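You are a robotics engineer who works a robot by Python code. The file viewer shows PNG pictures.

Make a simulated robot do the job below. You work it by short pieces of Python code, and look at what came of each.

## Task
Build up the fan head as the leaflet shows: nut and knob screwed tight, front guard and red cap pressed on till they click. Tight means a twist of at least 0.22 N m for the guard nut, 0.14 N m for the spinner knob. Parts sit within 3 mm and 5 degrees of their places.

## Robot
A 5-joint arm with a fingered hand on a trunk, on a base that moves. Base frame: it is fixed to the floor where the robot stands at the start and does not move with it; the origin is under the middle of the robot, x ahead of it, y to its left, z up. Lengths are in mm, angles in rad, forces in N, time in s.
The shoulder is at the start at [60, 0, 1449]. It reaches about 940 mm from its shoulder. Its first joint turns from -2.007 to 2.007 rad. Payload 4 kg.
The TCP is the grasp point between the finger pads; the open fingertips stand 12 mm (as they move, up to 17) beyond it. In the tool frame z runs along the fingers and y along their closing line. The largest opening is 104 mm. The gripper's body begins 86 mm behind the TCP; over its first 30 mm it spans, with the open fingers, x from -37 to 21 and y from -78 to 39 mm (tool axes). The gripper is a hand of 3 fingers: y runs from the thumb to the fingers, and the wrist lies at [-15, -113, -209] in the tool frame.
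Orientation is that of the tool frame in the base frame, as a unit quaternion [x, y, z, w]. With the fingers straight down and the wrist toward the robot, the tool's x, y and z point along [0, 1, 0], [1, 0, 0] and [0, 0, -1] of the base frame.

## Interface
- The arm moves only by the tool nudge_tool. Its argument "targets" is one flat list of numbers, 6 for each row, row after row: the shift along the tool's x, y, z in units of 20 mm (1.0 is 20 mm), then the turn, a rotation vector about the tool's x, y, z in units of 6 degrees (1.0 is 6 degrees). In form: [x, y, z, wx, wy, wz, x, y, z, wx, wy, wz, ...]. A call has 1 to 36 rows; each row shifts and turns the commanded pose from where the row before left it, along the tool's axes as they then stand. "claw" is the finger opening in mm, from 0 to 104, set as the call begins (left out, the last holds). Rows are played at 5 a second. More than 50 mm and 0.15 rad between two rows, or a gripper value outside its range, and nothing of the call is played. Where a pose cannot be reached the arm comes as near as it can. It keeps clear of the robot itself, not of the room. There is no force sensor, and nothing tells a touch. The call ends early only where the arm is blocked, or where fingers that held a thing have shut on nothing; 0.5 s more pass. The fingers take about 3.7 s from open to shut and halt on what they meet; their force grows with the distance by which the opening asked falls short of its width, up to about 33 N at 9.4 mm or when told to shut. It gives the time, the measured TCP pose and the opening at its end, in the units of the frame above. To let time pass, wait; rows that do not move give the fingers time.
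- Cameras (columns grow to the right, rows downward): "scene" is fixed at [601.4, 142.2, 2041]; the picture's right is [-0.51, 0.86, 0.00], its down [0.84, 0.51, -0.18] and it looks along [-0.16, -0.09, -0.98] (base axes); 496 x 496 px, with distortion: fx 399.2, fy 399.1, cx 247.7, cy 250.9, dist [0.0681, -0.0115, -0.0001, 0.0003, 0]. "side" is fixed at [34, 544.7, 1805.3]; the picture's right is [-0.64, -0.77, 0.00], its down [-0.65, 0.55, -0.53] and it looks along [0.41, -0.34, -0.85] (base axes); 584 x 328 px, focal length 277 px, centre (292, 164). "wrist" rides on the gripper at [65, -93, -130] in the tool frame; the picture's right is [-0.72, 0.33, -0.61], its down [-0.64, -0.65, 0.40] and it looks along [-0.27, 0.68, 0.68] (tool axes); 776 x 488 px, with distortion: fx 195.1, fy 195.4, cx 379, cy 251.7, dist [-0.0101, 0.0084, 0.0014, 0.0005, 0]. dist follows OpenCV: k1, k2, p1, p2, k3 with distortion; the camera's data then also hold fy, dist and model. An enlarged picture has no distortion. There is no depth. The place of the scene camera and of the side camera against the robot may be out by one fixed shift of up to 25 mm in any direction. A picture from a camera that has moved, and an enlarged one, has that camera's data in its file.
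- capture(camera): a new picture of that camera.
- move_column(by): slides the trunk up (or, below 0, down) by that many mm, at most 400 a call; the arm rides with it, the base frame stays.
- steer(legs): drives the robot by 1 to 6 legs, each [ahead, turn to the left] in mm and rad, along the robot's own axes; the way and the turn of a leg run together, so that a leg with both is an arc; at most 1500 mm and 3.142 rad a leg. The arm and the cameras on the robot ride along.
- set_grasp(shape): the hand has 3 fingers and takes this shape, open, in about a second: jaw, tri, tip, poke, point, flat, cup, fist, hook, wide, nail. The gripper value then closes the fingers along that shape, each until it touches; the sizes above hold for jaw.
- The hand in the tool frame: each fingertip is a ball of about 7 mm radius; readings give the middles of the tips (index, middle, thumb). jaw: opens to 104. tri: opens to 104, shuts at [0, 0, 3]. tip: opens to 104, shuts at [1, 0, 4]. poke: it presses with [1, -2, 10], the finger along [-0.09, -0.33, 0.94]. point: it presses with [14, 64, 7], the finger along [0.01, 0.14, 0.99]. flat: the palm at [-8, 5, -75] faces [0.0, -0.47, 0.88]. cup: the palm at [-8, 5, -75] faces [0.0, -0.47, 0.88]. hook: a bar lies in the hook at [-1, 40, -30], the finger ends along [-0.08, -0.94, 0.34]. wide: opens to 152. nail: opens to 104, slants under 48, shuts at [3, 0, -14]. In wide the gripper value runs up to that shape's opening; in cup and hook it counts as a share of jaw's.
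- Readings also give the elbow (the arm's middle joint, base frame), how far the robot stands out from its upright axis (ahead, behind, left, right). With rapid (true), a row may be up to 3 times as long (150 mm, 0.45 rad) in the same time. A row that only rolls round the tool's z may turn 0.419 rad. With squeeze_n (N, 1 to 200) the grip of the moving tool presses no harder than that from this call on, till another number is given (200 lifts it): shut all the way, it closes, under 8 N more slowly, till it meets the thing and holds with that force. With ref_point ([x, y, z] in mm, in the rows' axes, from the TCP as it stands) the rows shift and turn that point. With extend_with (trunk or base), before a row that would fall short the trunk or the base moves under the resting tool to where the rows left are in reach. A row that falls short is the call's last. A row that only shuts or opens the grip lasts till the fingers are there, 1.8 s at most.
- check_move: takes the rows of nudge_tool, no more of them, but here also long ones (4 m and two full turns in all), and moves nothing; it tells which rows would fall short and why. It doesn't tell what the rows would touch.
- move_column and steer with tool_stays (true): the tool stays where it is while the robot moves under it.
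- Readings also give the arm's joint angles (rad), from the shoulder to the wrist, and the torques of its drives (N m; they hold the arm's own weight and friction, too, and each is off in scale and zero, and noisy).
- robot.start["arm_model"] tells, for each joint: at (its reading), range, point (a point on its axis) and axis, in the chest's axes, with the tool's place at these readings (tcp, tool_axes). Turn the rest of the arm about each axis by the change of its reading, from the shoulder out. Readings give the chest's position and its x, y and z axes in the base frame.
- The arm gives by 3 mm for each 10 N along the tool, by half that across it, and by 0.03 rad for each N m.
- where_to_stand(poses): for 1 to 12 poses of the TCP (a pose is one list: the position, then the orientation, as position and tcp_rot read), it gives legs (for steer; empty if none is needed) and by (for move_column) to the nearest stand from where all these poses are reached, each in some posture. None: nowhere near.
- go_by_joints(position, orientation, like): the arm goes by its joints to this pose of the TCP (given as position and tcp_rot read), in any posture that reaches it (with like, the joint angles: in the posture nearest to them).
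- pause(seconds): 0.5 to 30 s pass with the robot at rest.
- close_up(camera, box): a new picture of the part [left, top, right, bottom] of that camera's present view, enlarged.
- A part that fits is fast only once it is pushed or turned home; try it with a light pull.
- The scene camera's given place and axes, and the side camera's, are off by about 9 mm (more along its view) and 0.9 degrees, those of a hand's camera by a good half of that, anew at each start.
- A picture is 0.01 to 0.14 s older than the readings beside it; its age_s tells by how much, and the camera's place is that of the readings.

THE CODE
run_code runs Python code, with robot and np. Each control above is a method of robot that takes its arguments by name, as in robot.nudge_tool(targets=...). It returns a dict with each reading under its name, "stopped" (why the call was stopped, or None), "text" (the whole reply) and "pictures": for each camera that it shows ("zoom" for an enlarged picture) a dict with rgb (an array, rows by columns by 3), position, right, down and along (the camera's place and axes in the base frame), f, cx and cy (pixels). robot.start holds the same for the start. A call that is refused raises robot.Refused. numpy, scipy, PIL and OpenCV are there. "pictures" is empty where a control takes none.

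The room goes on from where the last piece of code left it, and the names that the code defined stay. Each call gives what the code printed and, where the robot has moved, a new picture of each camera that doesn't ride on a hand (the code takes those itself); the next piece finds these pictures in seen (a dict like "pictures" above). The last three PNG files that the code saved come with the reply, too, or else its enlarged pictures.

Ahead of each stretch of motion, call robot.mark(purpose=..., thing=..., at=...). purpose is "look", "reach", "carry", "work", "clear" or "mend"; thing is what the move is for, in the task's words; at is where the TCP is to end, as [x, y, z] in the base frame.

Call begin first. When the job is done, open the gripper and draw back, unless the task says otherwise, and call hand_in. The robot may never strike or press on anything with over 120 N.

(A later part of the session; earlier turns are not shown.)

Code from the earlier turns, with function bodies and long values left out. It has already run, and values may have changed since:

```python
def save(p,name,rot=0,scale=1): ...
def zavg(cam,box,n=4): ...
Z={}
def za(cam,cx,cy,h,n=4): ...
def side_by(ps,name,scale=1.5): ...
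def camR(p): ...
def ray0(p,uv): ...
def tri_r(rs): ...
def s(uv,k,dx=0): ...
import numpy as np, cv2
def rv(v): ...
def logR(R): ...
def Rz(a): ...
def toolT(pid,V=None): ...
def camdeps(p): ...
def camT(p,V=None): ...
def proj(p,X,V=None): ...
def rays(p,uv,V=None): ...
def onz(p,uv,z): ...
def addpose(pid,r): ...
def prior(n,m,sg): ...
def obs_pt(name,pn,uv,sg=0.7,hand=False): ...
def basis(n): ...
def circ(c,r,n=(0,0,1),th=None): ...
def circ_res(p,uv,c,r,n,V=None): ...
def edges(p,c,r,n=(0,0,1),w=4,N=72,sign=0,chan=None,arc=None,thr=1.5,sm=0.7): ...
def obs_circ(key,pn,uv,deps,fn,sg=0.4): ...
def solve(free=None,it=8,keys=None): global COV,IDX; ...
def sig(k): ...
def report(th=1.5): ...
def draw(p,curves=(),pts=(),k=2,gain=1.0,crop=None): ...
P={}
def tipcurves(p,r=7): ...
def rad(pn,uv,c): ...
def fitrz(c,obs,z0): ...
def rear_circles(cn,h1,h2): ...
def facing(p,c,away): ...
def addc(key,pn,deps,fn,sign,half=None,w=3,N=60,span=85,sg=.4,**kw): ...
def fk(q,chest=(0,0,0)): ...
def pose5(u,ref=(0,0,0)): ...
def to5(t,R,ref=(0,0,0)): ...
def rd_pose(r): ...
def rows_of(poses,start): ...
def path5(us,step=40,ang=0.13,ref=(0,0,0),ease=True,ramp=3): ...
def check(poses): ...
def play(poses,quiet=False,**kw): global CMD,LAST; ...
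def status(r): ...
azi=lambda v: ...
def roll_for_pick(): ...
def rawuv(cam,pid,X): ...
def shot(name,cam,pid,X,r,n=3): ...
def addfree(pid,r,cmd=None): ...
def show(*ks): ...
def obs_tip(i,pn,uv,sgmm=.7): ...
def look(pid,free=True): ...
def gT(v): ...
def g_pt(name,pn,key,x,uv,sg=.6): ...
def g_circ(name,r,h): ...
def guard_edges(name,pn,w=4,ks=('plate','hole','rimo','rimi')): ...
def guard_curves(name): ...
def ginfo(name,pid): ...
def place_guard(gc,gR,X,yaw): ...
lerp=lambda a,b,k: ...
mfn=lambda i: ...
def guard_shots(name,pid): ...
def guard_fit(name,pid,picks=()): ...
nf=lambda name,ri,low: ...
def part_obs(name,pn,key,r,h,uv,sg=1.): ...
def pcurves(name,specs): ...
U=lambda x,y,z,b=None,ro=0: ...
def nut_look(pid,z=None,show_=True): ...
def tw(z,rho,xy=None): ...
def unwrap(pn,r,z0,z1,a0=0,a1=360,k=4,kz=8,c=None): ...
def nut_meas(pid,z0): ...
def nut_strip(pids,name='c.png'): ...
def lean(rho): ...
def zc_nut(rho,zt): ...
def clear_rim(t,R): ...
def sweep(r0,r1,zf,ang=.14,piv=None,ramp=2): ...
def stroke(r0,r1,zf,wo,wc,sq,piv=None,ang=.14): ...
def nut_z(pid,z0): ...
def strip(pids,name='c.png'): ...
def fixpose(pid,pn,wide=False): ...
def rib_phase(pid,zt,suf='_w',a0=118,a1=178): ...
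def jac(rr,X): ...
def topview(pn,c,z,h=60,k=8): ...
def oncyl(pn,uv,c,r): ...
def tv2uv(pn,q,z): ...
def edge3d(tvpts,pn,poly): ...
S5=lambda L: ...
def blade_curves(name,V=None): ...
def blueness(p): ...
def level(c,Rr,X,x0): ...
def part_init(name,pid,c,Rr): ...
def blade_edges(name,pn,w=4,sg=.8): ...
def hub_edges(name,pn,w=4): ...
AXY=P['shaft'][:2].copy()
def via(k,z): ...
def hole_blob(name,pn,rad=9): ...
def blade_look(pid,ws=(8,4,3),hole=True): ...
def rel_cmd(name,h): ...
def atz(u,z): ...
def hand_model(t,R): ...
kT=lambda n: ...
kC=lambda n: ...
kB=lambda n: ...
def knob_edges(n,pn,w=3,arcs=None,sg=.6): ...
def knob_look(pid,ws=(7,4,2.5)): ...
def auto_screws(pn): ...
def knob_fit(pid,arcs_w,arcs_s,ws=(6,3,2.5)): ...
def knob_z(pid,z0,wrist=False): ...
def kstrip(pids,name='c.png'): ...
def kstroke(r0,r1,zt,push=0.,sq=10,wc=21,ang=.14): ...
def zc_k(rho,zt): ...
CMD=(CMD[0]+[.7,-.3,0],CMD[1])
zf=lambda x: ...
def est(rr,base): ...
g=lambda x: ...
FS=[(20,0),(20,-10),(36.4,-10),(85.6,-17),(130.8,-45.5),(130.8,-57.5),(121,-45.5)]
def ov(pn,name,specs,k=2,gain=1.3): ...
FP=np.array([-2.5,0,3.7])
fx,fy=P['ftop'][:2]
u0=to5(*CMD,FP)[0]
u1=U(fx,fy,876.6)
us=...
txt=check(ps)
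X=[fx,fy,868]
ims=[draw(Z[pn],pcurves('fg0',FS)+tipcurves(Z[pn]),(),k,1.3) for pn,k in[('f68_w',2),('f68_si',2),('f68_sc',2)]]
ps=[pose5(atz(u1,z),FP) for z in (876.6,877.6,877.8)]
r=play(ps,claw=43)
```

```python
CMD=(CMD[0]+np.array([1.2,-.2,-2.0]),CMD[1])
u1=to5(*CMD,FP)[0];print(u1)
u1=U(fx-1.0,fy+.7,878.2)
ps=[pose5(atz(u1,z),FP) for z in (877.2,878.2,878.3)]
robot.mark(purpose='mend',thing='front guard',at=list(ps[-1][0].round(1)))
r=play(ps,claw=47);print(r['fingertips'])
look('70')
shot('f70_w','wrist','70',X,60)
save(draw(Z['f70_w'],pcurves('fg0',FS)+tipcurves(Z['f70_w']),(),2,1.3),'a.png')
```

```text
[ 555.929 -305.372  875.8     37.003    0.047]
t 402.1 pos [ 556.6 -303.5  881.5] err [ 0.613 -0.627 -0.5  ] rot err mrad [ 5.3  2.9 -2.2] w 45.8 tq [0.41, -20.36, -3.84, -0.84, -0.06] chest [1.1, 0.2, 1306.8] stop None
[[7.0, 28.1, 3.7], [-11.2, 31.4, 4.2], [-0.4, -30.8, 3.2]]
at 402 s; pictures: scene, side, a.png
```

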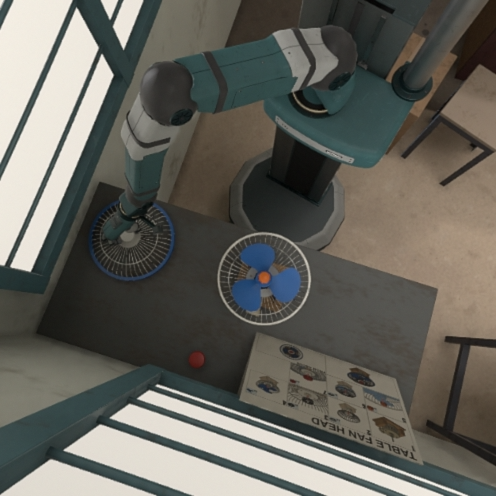

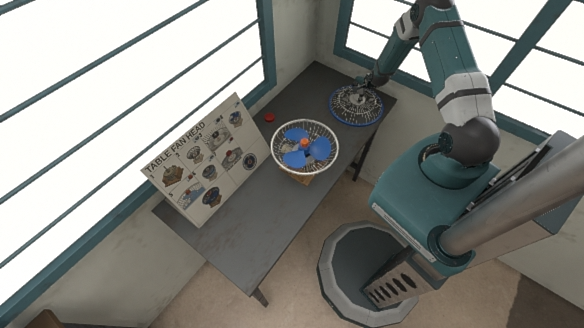

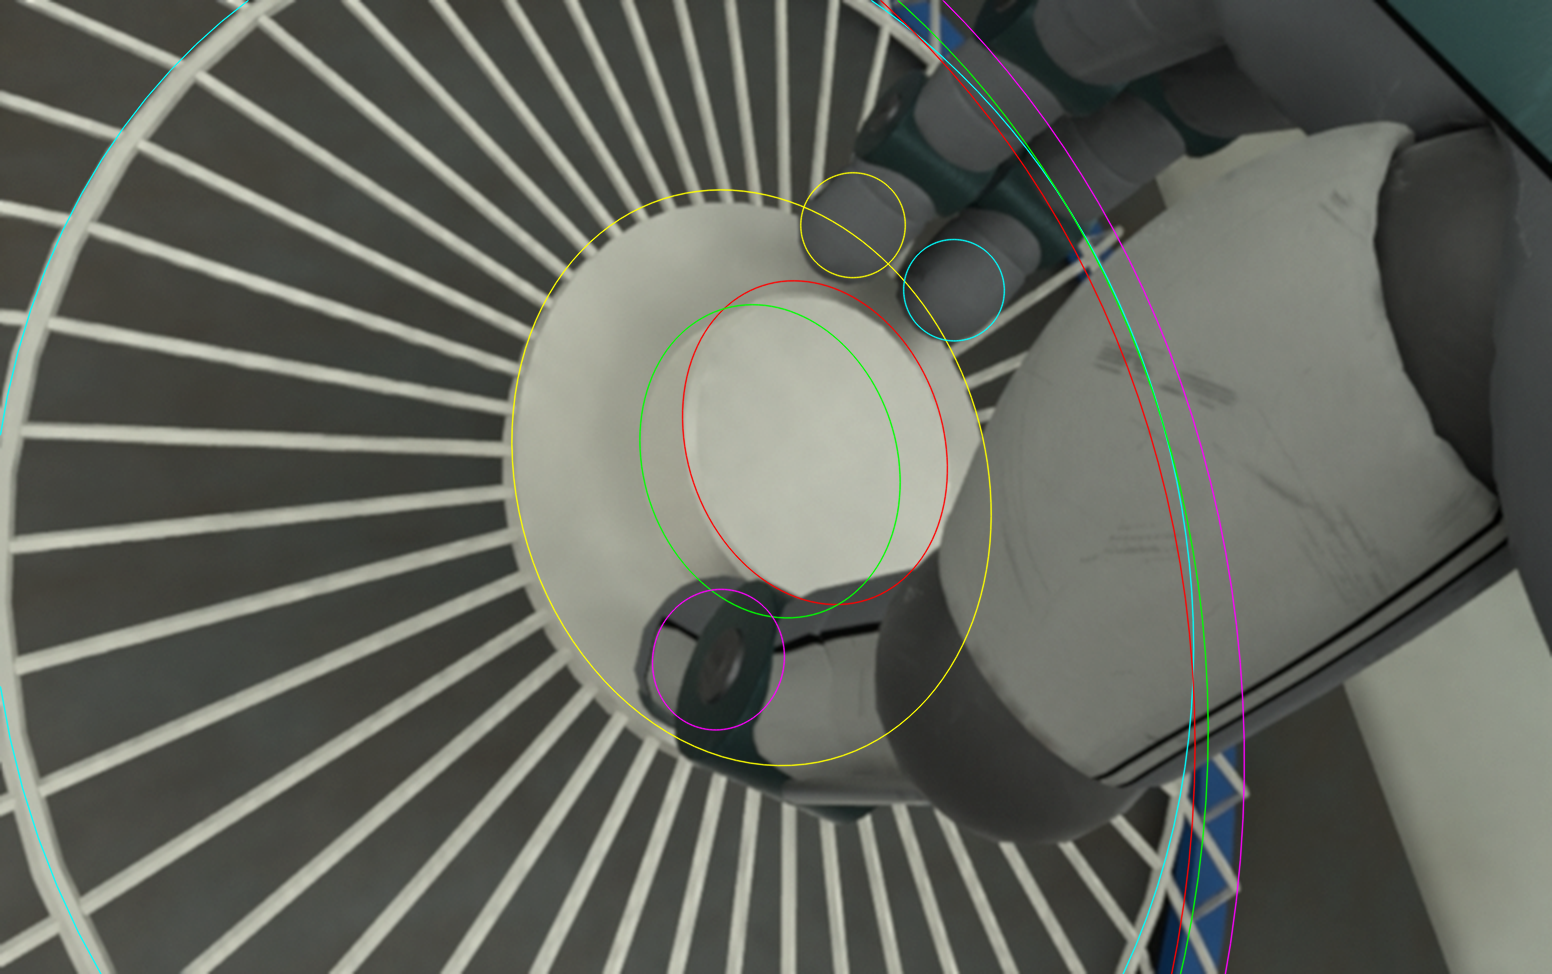

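```python
u1=U(fx-1.4,fy+.9,875.7)
ps=[pose5(atz(u1,z),FP) for z in (876.7,875.9,875.7)]+[pose5(u1,FP)]
robot.mark(purpose='reach',thing='front guard',at=list(ps[-1][0].round(1)))
r=play(ps,claw=27,squeeze_n=14);print(r['fingertips'])
look('71')
shot('f71_w','wrist','71',X,60)
save(draw(Z['f71_w'],pcurves('fg0',FS)+tipcurves(Z['f71_w']),(),2,1.3),'a.png')
```

```text
t 403.4 pos [ 555.2 -303.1  880. ] err [-0.387 -0.427  0.6  ] rot err mrad [ 5.3  2.9 -2.1] w 33.5 tq [0.64, -19.71, -3.94, -0.77, 0.01] chest [1.0, 0.3, 1306.8] stop None
[[5.3, 21.8, 4.0], [-11.2, 21.6, 3.9], [-0.2, -25.6, 1.9]]
at 403 s; pictures: scene, side, a.png
```

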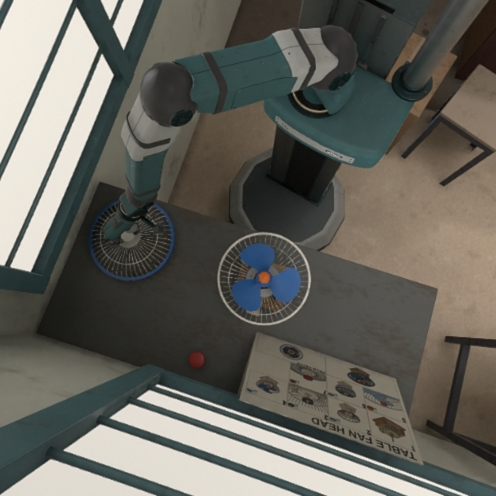

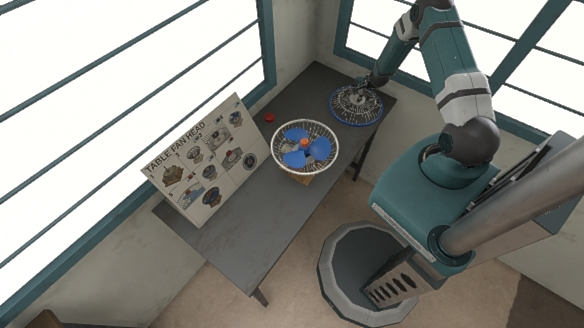

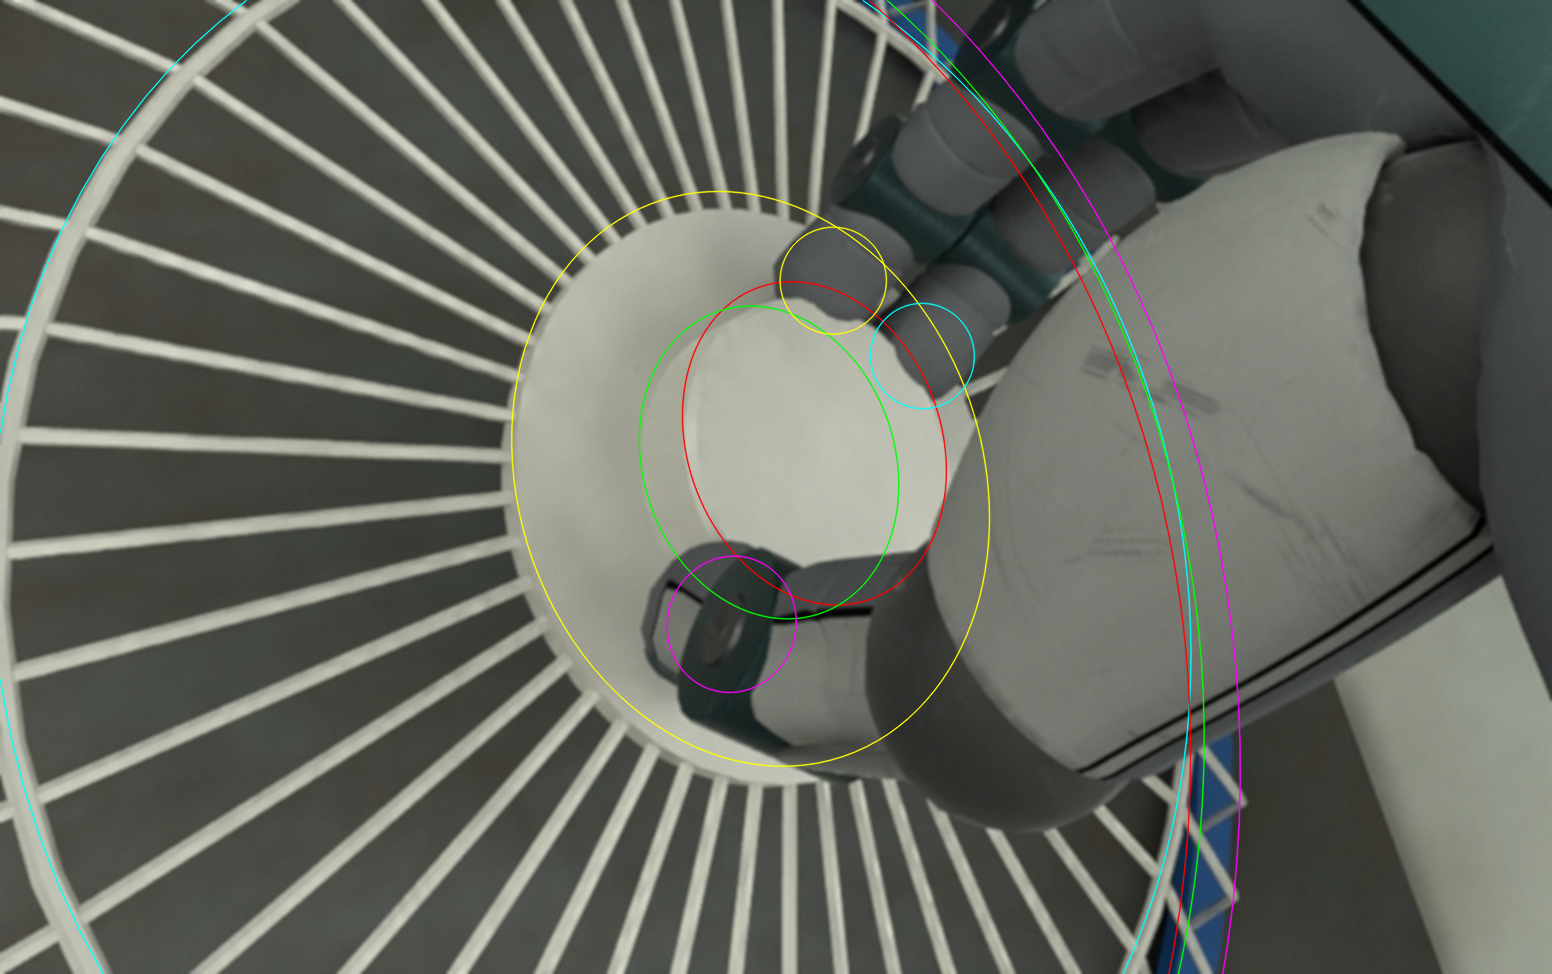

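```python
def fg_meas(pid,name,c,Rr,cams=('wrist','side','scene'),show_=True):
    t=part_init(name,pid,c,Rr);pns=[]
    for cam in cams:
        pn=f'f{pid}_'+{'wrist':'w','side':'si','scene':'sc'}[cam];pns.append(pn)
        if pn not in Z: shot(pn,cam,pid,t-[0,0,8 if cam=='wrist' else 35],60 if cam=='wrist' else 145,4)
    return pns
def fg_fit(name,pns,ws=(8,4,2.5),free=None):
    prior(name,P[name].copy(),[30,30,30,300,300,1])
    for w in ws:
        for pn in pns:
            if pn.endswith('_w'):
                addc(name+'pl',pn,[name],g_circ(name,FD[0],FD[1]),-1,w=w*2.5,N=120,sg=1.,thr=8,arc=warc(name,pn))
            else:
                addc(name+'rt',pn,[name],g_circ(name,FD[2],FD[3]),-1,half='far',span=80,w=w,N=80,chan=(-1,0,1),thr=4)
                addc(name+'rb',pn,[name],g_circ(name,FD[2],FD[4]),-1,half='near',span=80,w=w,N=80,chan=(-1,0,1),thr=3)
        solve([name]+(free or []))
def warc(name,pn):
    a=azi(toolT(Z[pn]['pid'])[1][:,1]);return (a+42,a+80)
FD=[36.4,-10,130.8,-45.5,-57.5]
ps=path5([u1,atz(u1,892)],step=6,ref=FP,ramp=2)
robot.mark(purpose='carry',thing='front guard',at=[464.7,109.8,1040])
r=play(ps);print(r['fingertips'])
look('72')
c0=np.array([-2.5,-1.8,4.2]);R0_=toolT('72')[1].T@np.eye(3)
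pns=fg_meas('72','fg72',c0,R0_)
fg_fit('fg72',pns[1:]);cF,RF=ginfo('fg72','72')
def fg_show(name,pns,extra=()):
    ims=[draw(Z[pn],pcurves(name,FS)+list(extra),(),2,1.3) for pn in pns]
    if len(pns)==3: save(ims[0],'a.png')
    side_by(ims[-2:],'b.png',.8)
fg_show('fg72',pns)
```

```text
t 404.7 pos [ 555.2 -301.8  894. ] err [-0.387  0.873 -1.7  ] rot err mrad [ 5.3  2.9 -2.1] w 31.2 tq [0.34, -20.02, -4.65, -0.94, 0.01] chest [0.4, 0.8, 1308.4] stop None
[[5.3, 21.8, 4.0], [-11.6, 21.8, 4.2], [-0.1, -24.3, 2.9]]
centre [ 554.035 -307.472  888.222] normal [ 0.001 -0.031  1.   ] tilt 1.7844773360080688 yaw 0.0005935982616217651 | in hand: c [-5.141  1.726  6.616] tilt along h 35.14991355046888 along x -1.3938062641598001
at 405 s; pictures: scene, side, a.png, b.png
```

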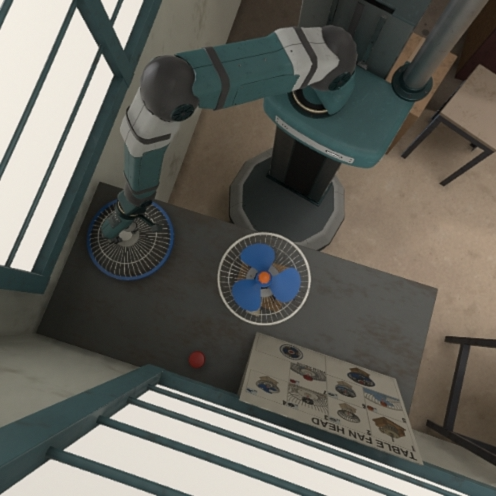

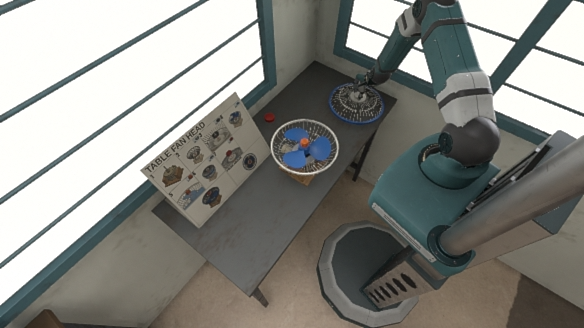

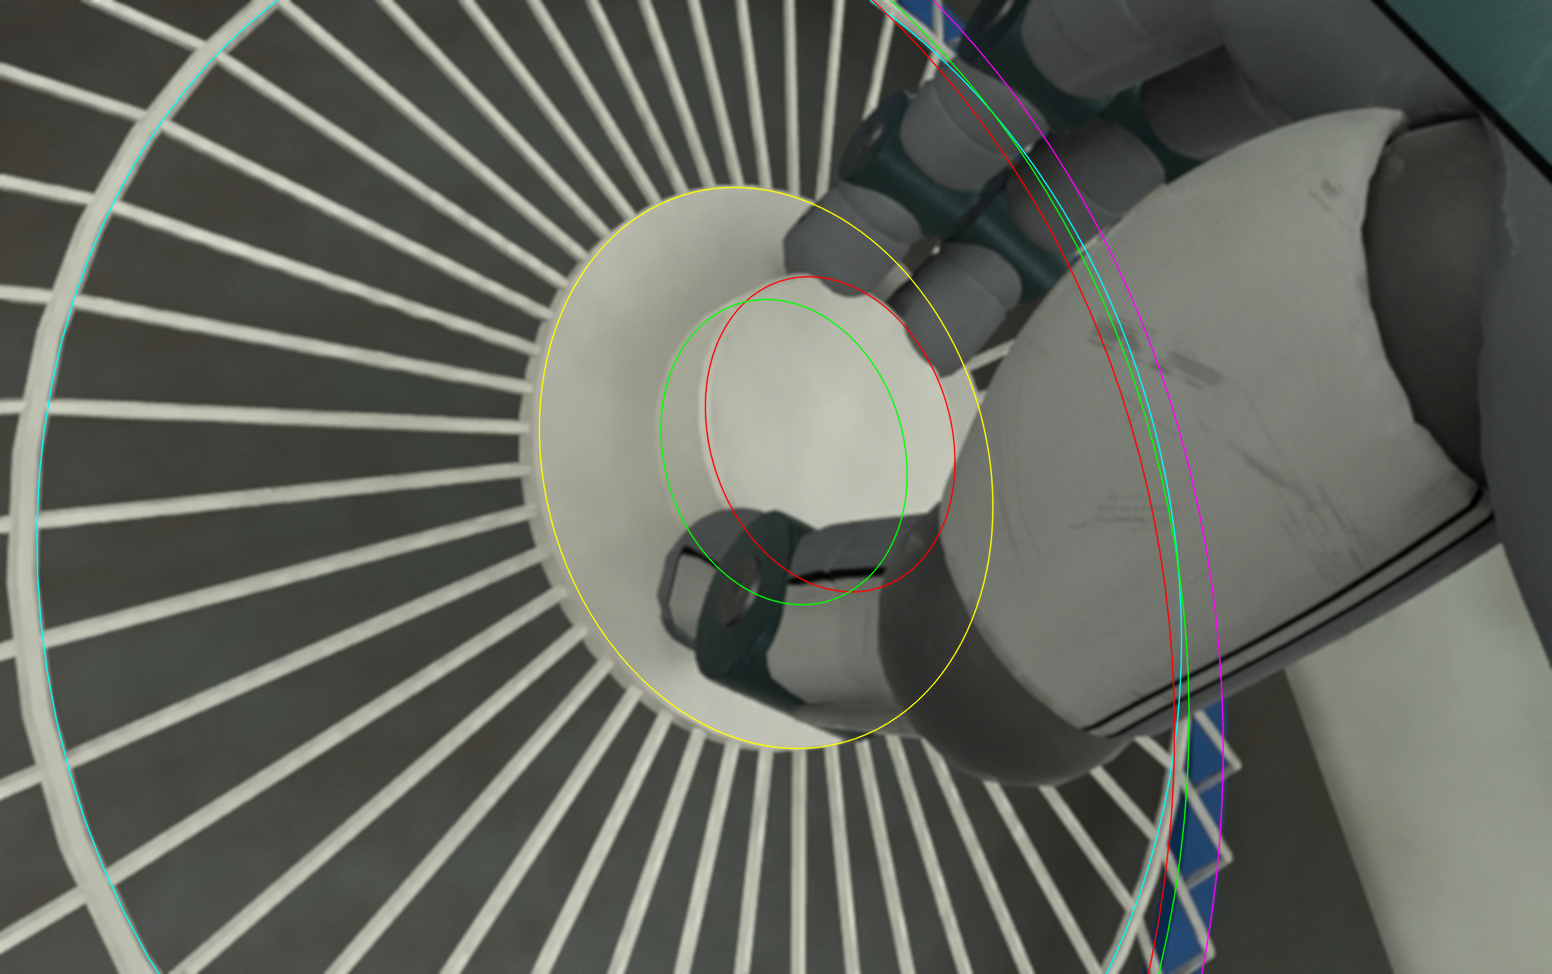

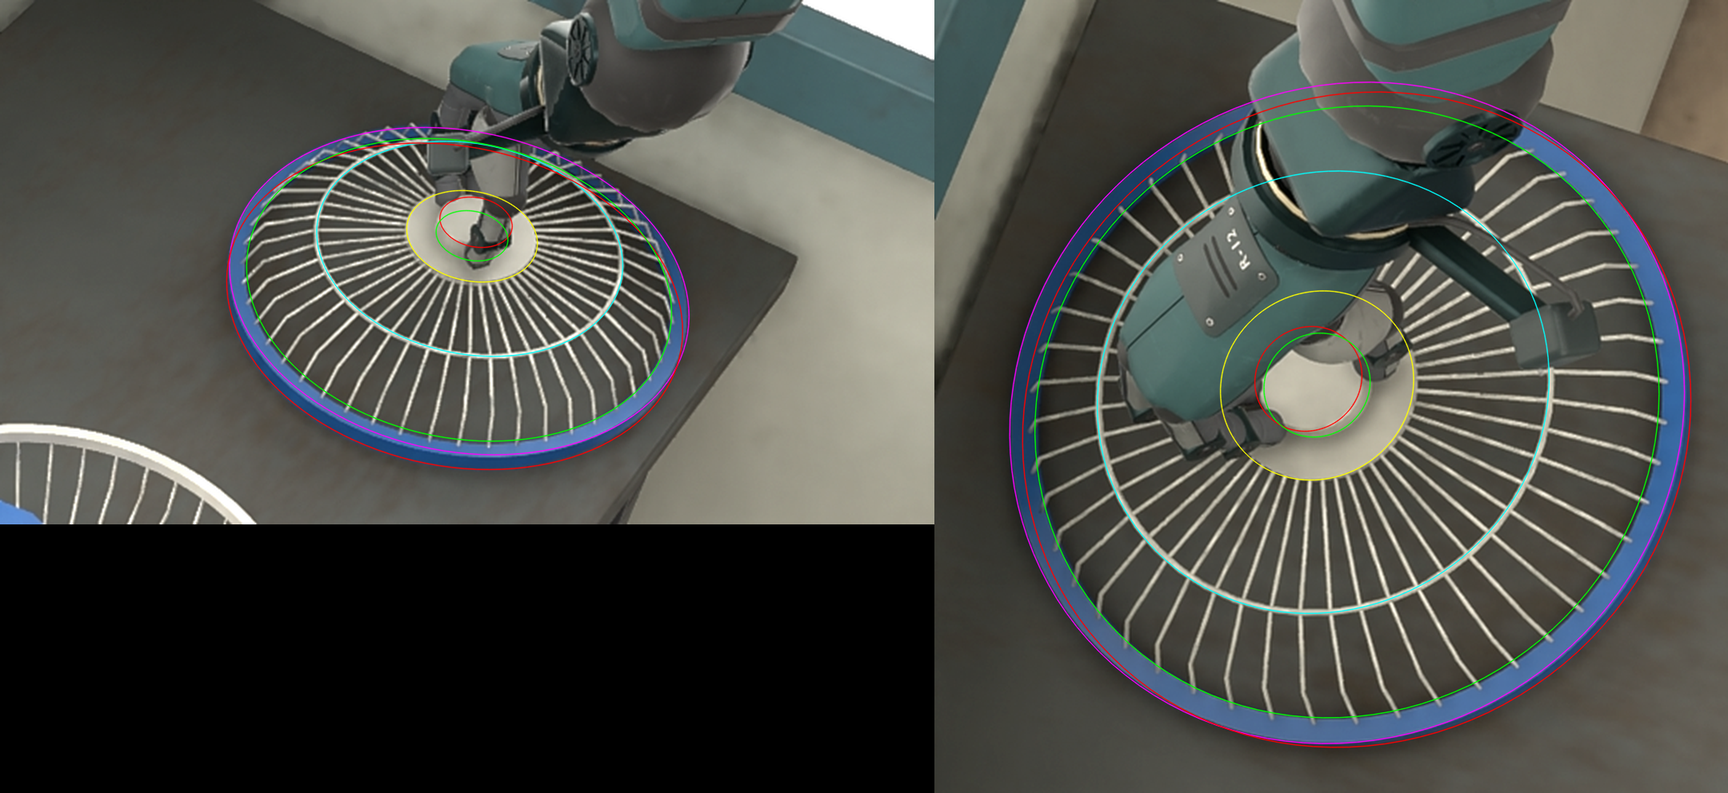

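```python
r=robot.pause(seconds=2.5);LAST=r;status(r);print(r['fingertips'])
look('73')
pns=fg_meas('73','fg73',cF,RF)
fg_fit('fg73',pns[1:]);cF,RF=ginfo('fg73','73')
fg_show('fg73',pns)
```

```text
t 407.2 pos [ 555.3 -301.9  894. ] err [-0.287  0.773 -1.7  ] rot err mrad [ 5.3  2.9 -2.1] w 29.6 tq [0.91, -20.82, -4.74, -0.96, 0.02] chest [0.3, 0.8, 1308.4] stop None
[[5.3, 21.8, 4.0], [-10.8, 22.6, 4.5], [0.1, -24.2, 3.4]]
centre [ 553.675 -307.276  887.941] normal [ 0.005 -0.031  1.   ] tilt 1.8080901365893025 yaw 0.004850272438071904 | in hand: c [-5.158  1.25   6.898] tilt along h 35.30840895912376 along x -1.2688180303909622
at 407 s; pictures: scene, side, a.png, b.png
```

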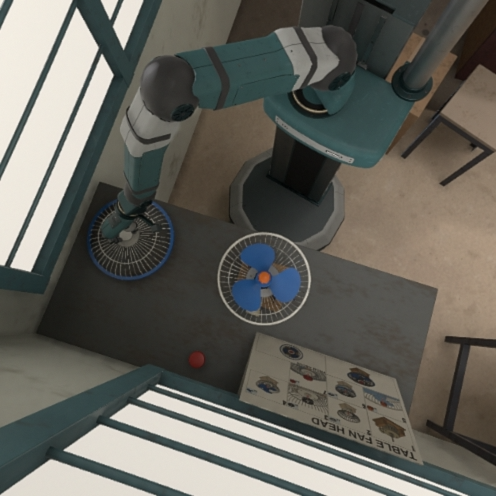

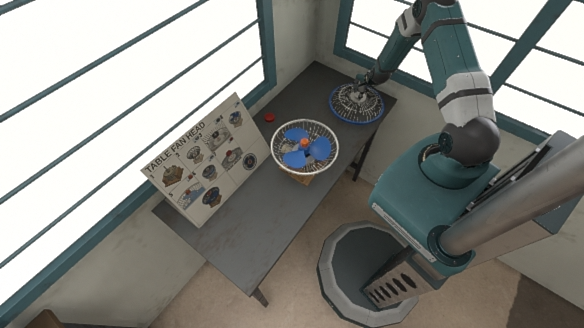

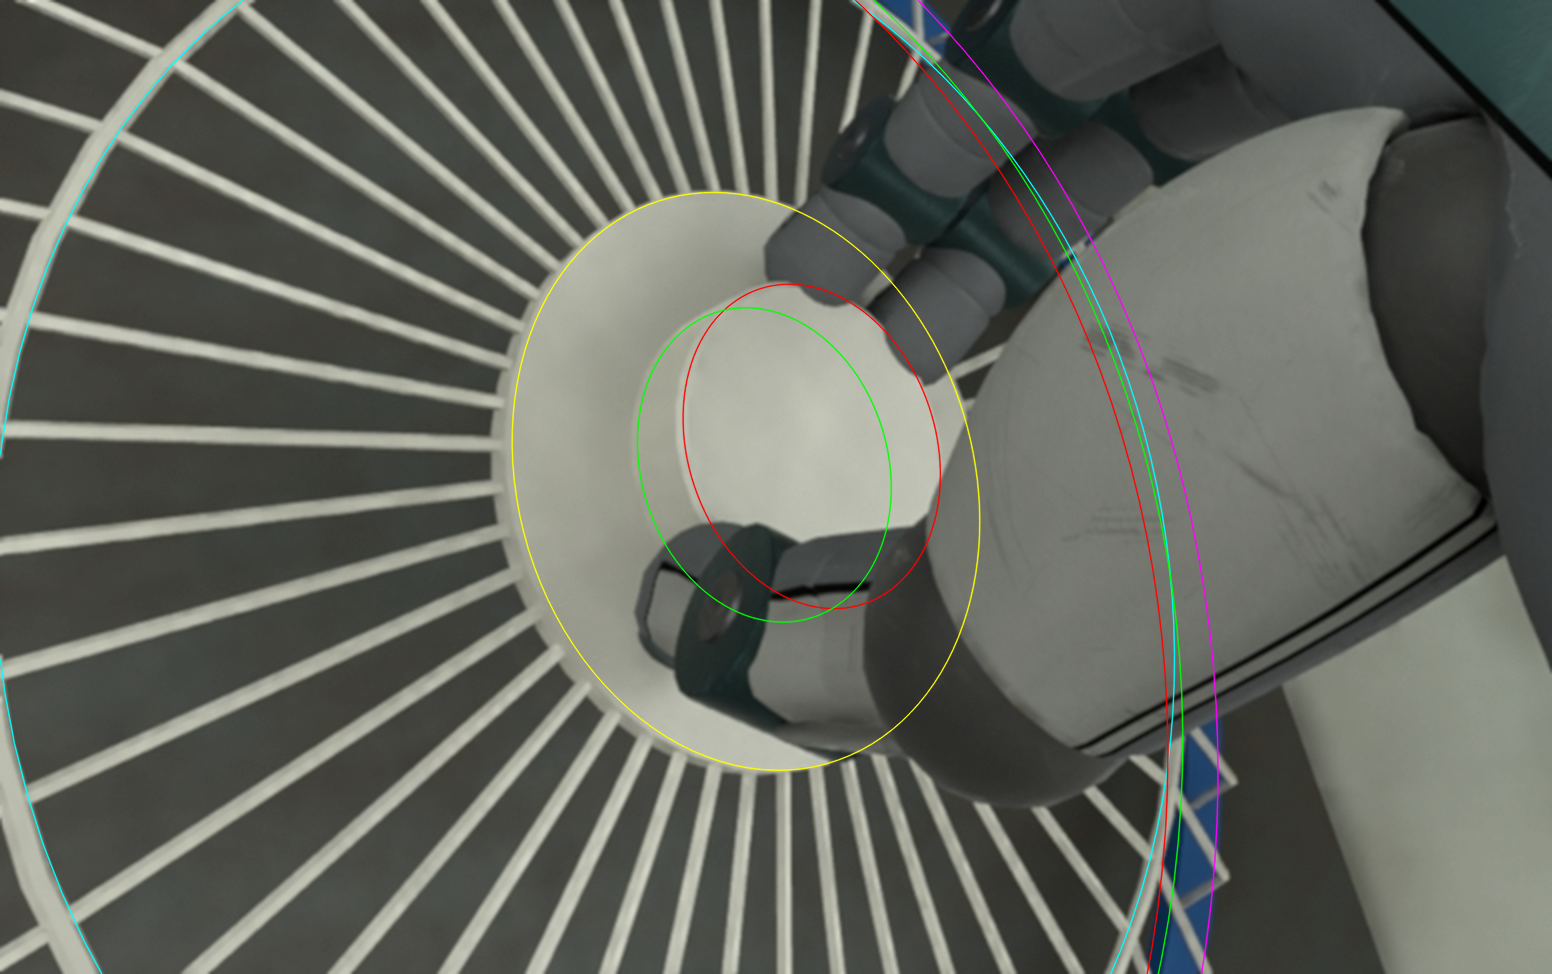

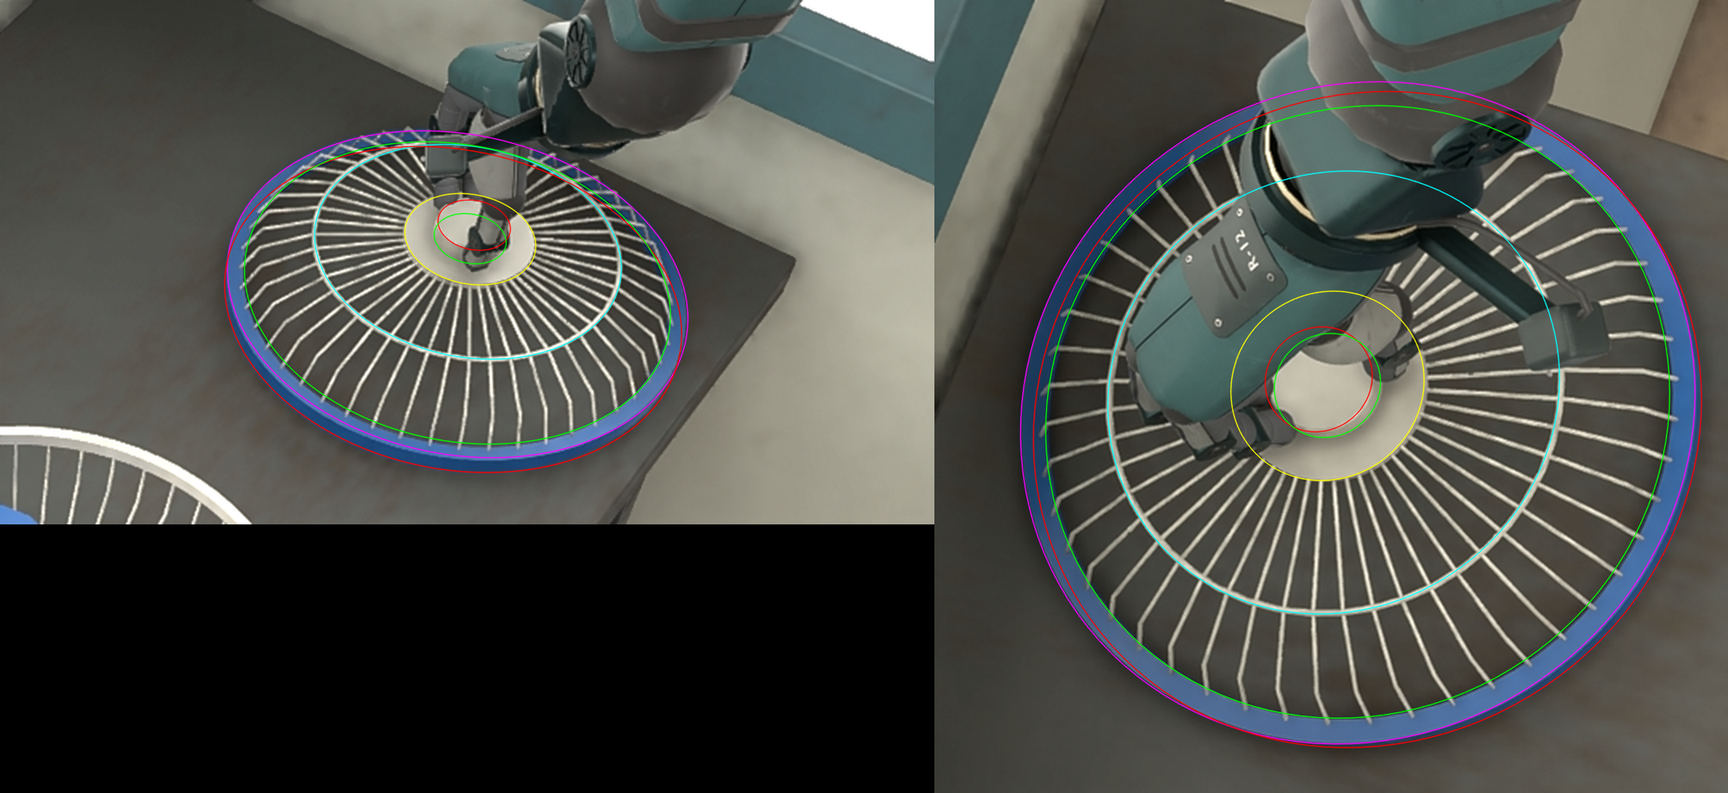

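```python
def toolview(pn,z=6,half=45,k=8):
    p=Z[pn];t,R=toolT(p['pid']);g_=np.arange(-half,half,1/k);xx,yy=np.meshgrid(-g_,-g_)
    X=t+np.stack([xx,yy,0*xx+z],-1)@R.T;uv=proj(p,X).astype(np.float32)
    return cv2.remap(p['rgb'],uv[...,0],uv[...,1],cv2.INTER_CUBIC)
A=[toolview(pn) for pn in['f71_w','f72_w','f73_w']]
d=np.clip(128+3*(A[2].astype(float)-A[1]),0,255).astype(np.uint8)
save(np.vstack([np.hstack([g(A[0]*.8),g(A[1]*.8)]),np.hstack([g(A[2]*.8),d])]),'a.png')
for a_,b_ in[(0,1),(1,2)]:
    fl=cv2.calcOpticalFlowFarneback(cv2.cvtColor(A[a_],cv2.COLOR_RGB2GRAY),cv2.cvtColor(A[b_],cv2.COLOR_RGB2GRAY),None,.5,3,41,5,7,1.5,0)
    print([np.round(fl[y,x]/8,2) for x,y in[(80,400),(130,230),(250,150),(120,600)]])
```

```text
[array([ 0.04, -0.07], dtype=float32), array([-0.03,  0.03], dtype=float32), array([-0.33,  0.15], dtype=float32), array([ 0.04, -0.13], dtype=float32)]
[array([-0.07,  1.09], dtype=float32), array([-0.29,  1.16], dtype=float32), array([-0.19,  1.13], dtype=float32), array([0.26, 0.89], dtype=float32)]
at 407 s; pictures: a.png
```

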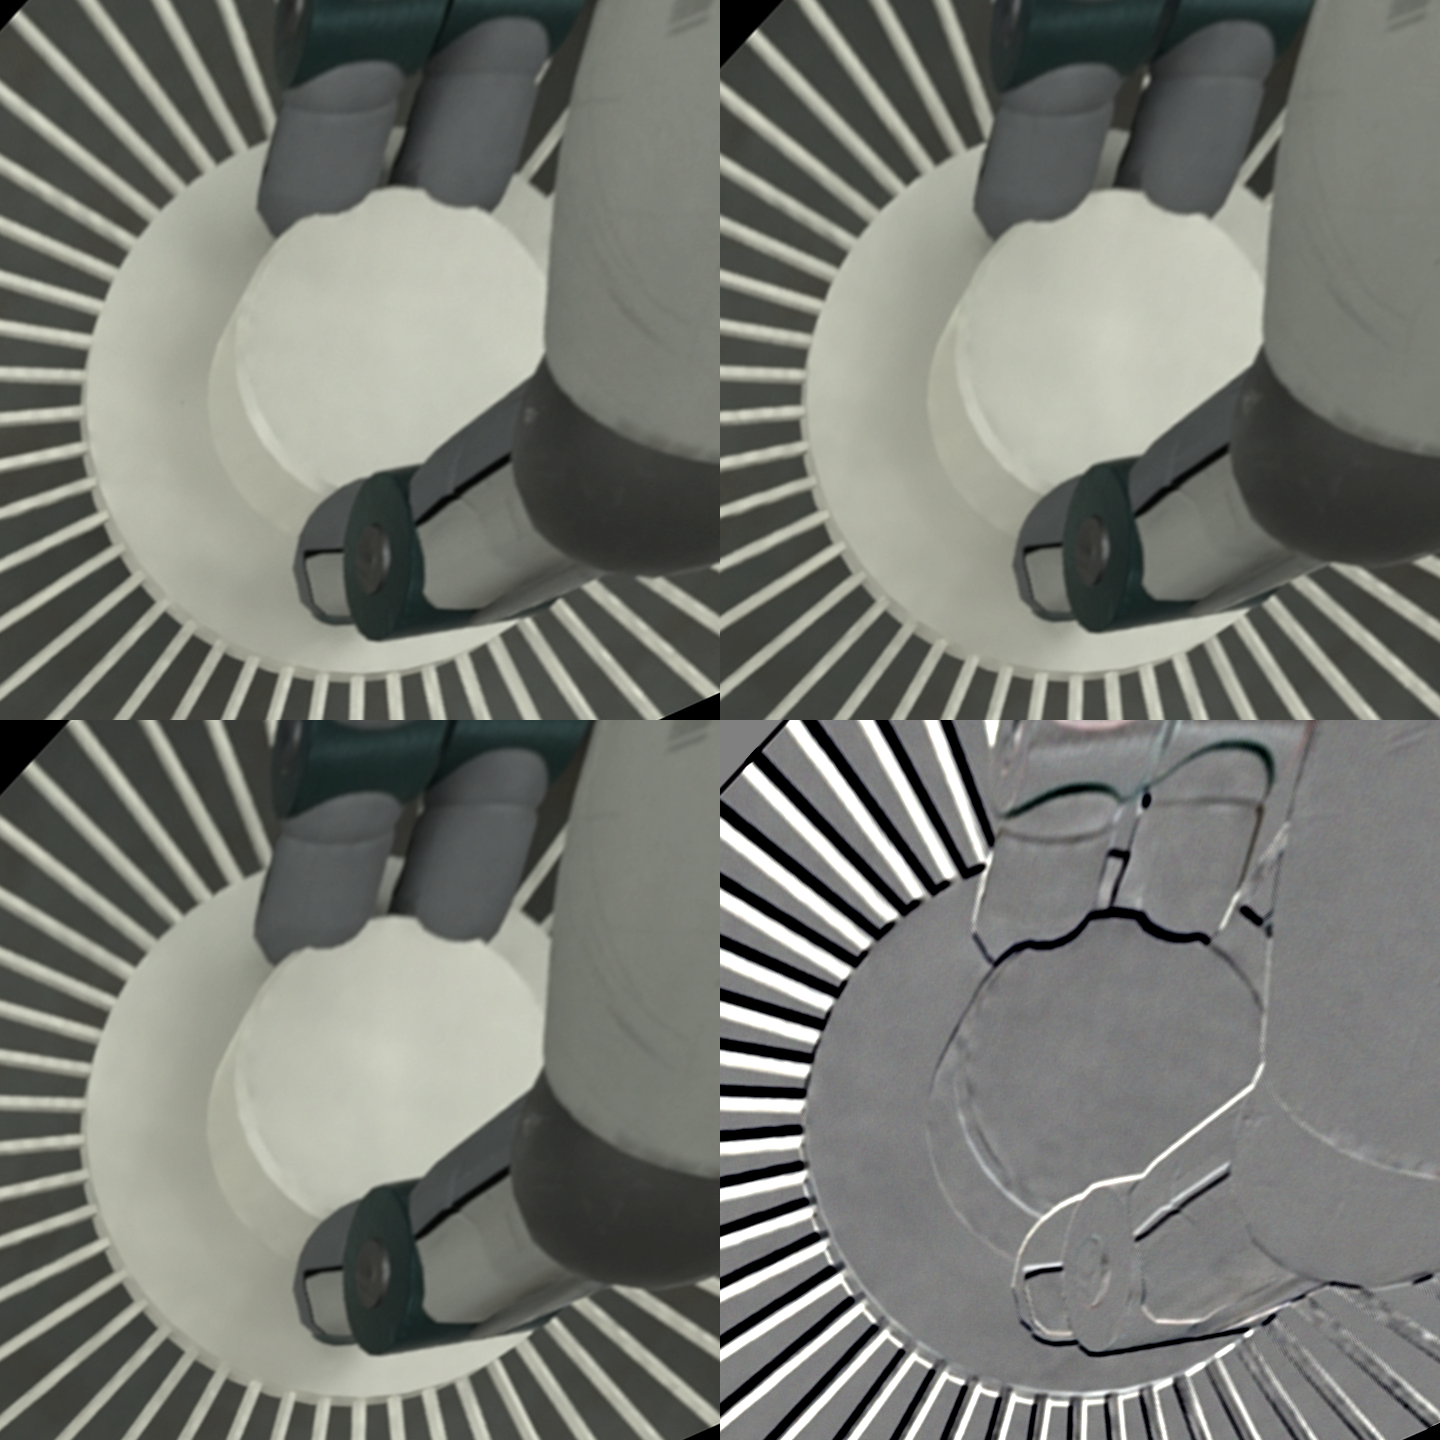

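```python
r=robot.pause(seconds=2.0);LAST=r;status(r);print(r['fingertips'])
look('74')
pns=fg_meas('74','fg74',cF,RF)
fg_fit('fg74',pns[1:]);cF,RF=ginfo('fg74','74')
def creep(p1,p2):
    A=[toolview(pn) for pn in[p1,p2]]
    d=np.clip(128+3*(A[1].astype(float)-A[0]),0,255).astype(np.uint8)
    save(np.hstack([g(A[1]*.8),d]),'c.png')
    fl=cv2.calcOpticalFlowFarneback(cv2.cvtColor(A[0],cv2.COLOR_RGB2GRAY),cv2.cvtColor(A[1],cv2.COLOR_RGB2GRAY),None,.5,3,41,5,7,1.5,0)
    print([np.round(fl[y,x]/8,2) for x,y in[(80,400),(130,230),(250,150),(120,600)]])
creep('f73_w','f74_w')
```

```text
t 409.2 pos [ 555.3 -301.9  894. ] err [-0.287  0.773 -1.7  ] rot err mrad [ 5.3  2.9 -2.1] w 30.1 tq [0.45, -20.59, -4.48, -0.99, 0.0] chest [0.3, 0.8, 1308.4] stop None
[[5.3, 21.8, 4.0], [-10.8, 22.6, 4.5], [0.1, -24.2, 3.4]]
centre [ 553.568 -307.14   887.776] normal [-0.013 -0.045  0.999] tilt 2.6664013687148413 yaw -0.011948914754554856 | in hand: c [-5.103  1.086  7.064] tilt along h 34.93648281384991 along x -2.4726996616590617
[array([-0.25, -0.13], dtype=float32), array([-0.25, -0.27], dtype=float32), array([-0.28, -0.2 ], dtype=float32), array([-0.19,  0.1 ], dtype=float32)]
at 409 s; pictures: scene, side, c.png
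```

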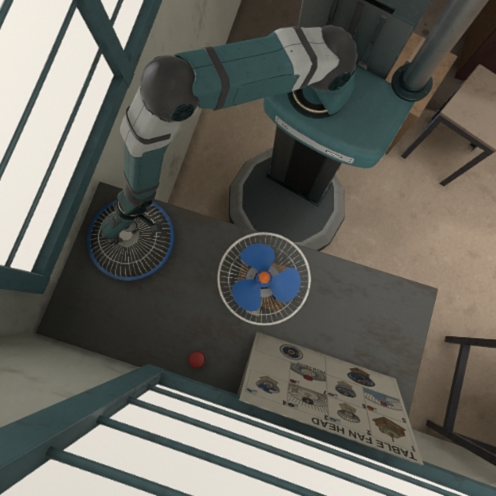

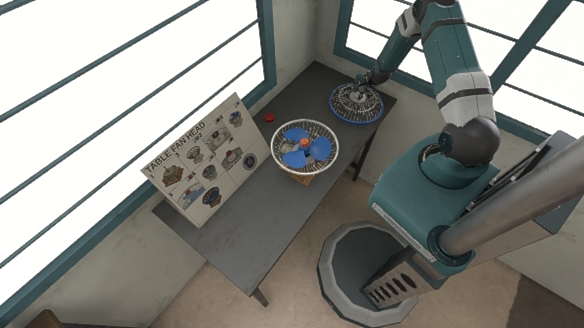

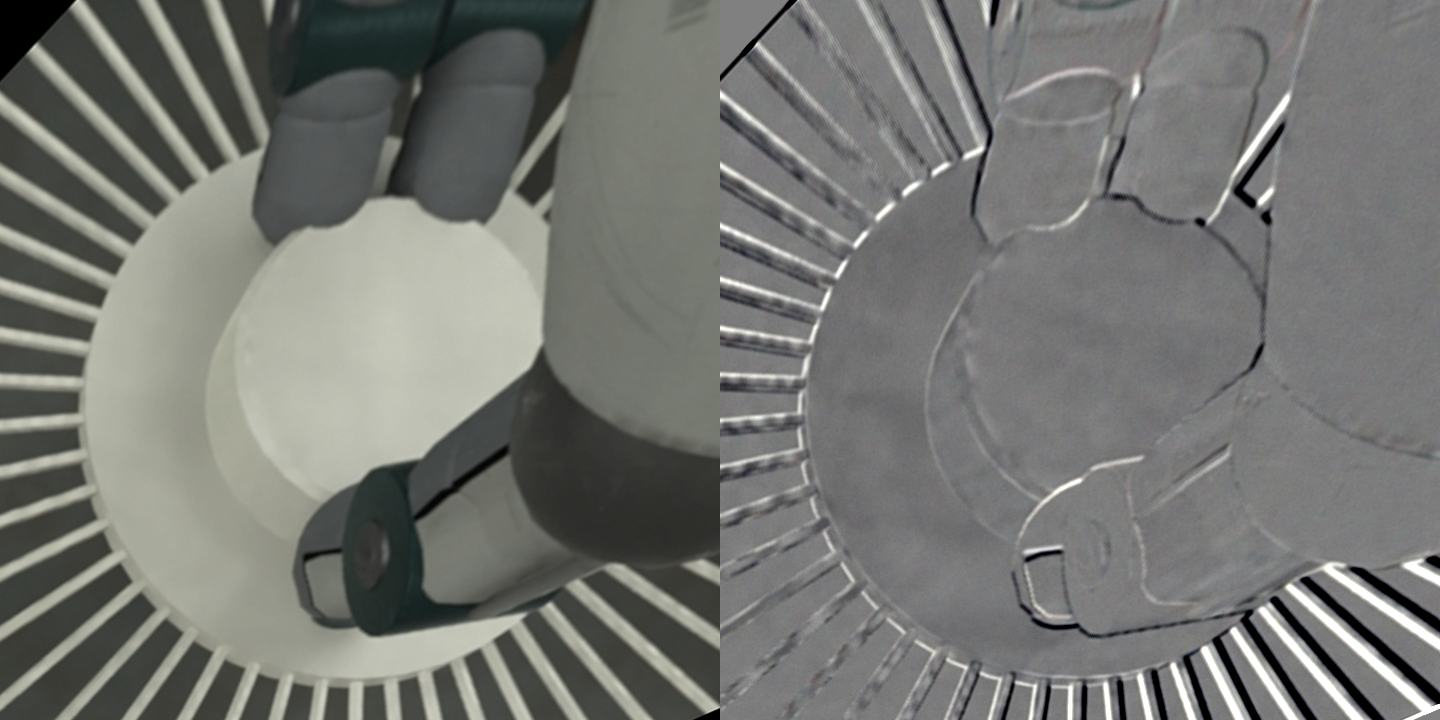

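```python
robot.mark(purpose='mend',thing='front guard',at=[555,-303,877])
r=play(path5([atz(u1,892),atz(u1,879.5)],step=6,ref=FP,ramp=2))
u2=u1.copy();u2[:2]+=(CMD[1]@np.array([-1,.6,0]))[:2]
r=play([pose5(atz(lerp(u1,u2,k),z),FP) for k,z in[(.3,879),(.7,877.5),(1,874.5),(1,872.3)]],claw=41);print(r['fingertips'])
look('75')
shot('f75_w','wrist','75',[fx,fy,868],60,4)
creep('f74_w','f75_w')
```

```text
t 410.3 pos [ 556.2 -303.1  882.6] err [ 0.613 -0.427 -0.6  ] rot err mrad [ 5.3  2.9 -2.1] w 30.1 tq [0.89, -20.74, -4.69, -0.95, -0.01] chest [0.3, 0.8, 1308.4] stop None
t 411.9 pos [ 556.  -302.9  878.8] err [0.449 0.941 2.8  ] rot err mrad [ 2.6  3.7 -0.3] w 40.8 tq [1.31, -15.47, -3.04, -0.16, -0.19] chest [-0.1, 1.3, 1306.9] stop None
[[5.8, 26.5, 4.0], [-10.7, 28.4, 3.4], [0.3, -29.0, 2.6]]
[array([0.12, 0.46], dtype=float32), array([0.07, 0.33], dtype=float32), array([ 0.08, -0.13], dtype=float32), array([0.18, 0.34], dtype=float32)]
at 412 s; pictures: scene, side, c.png
```

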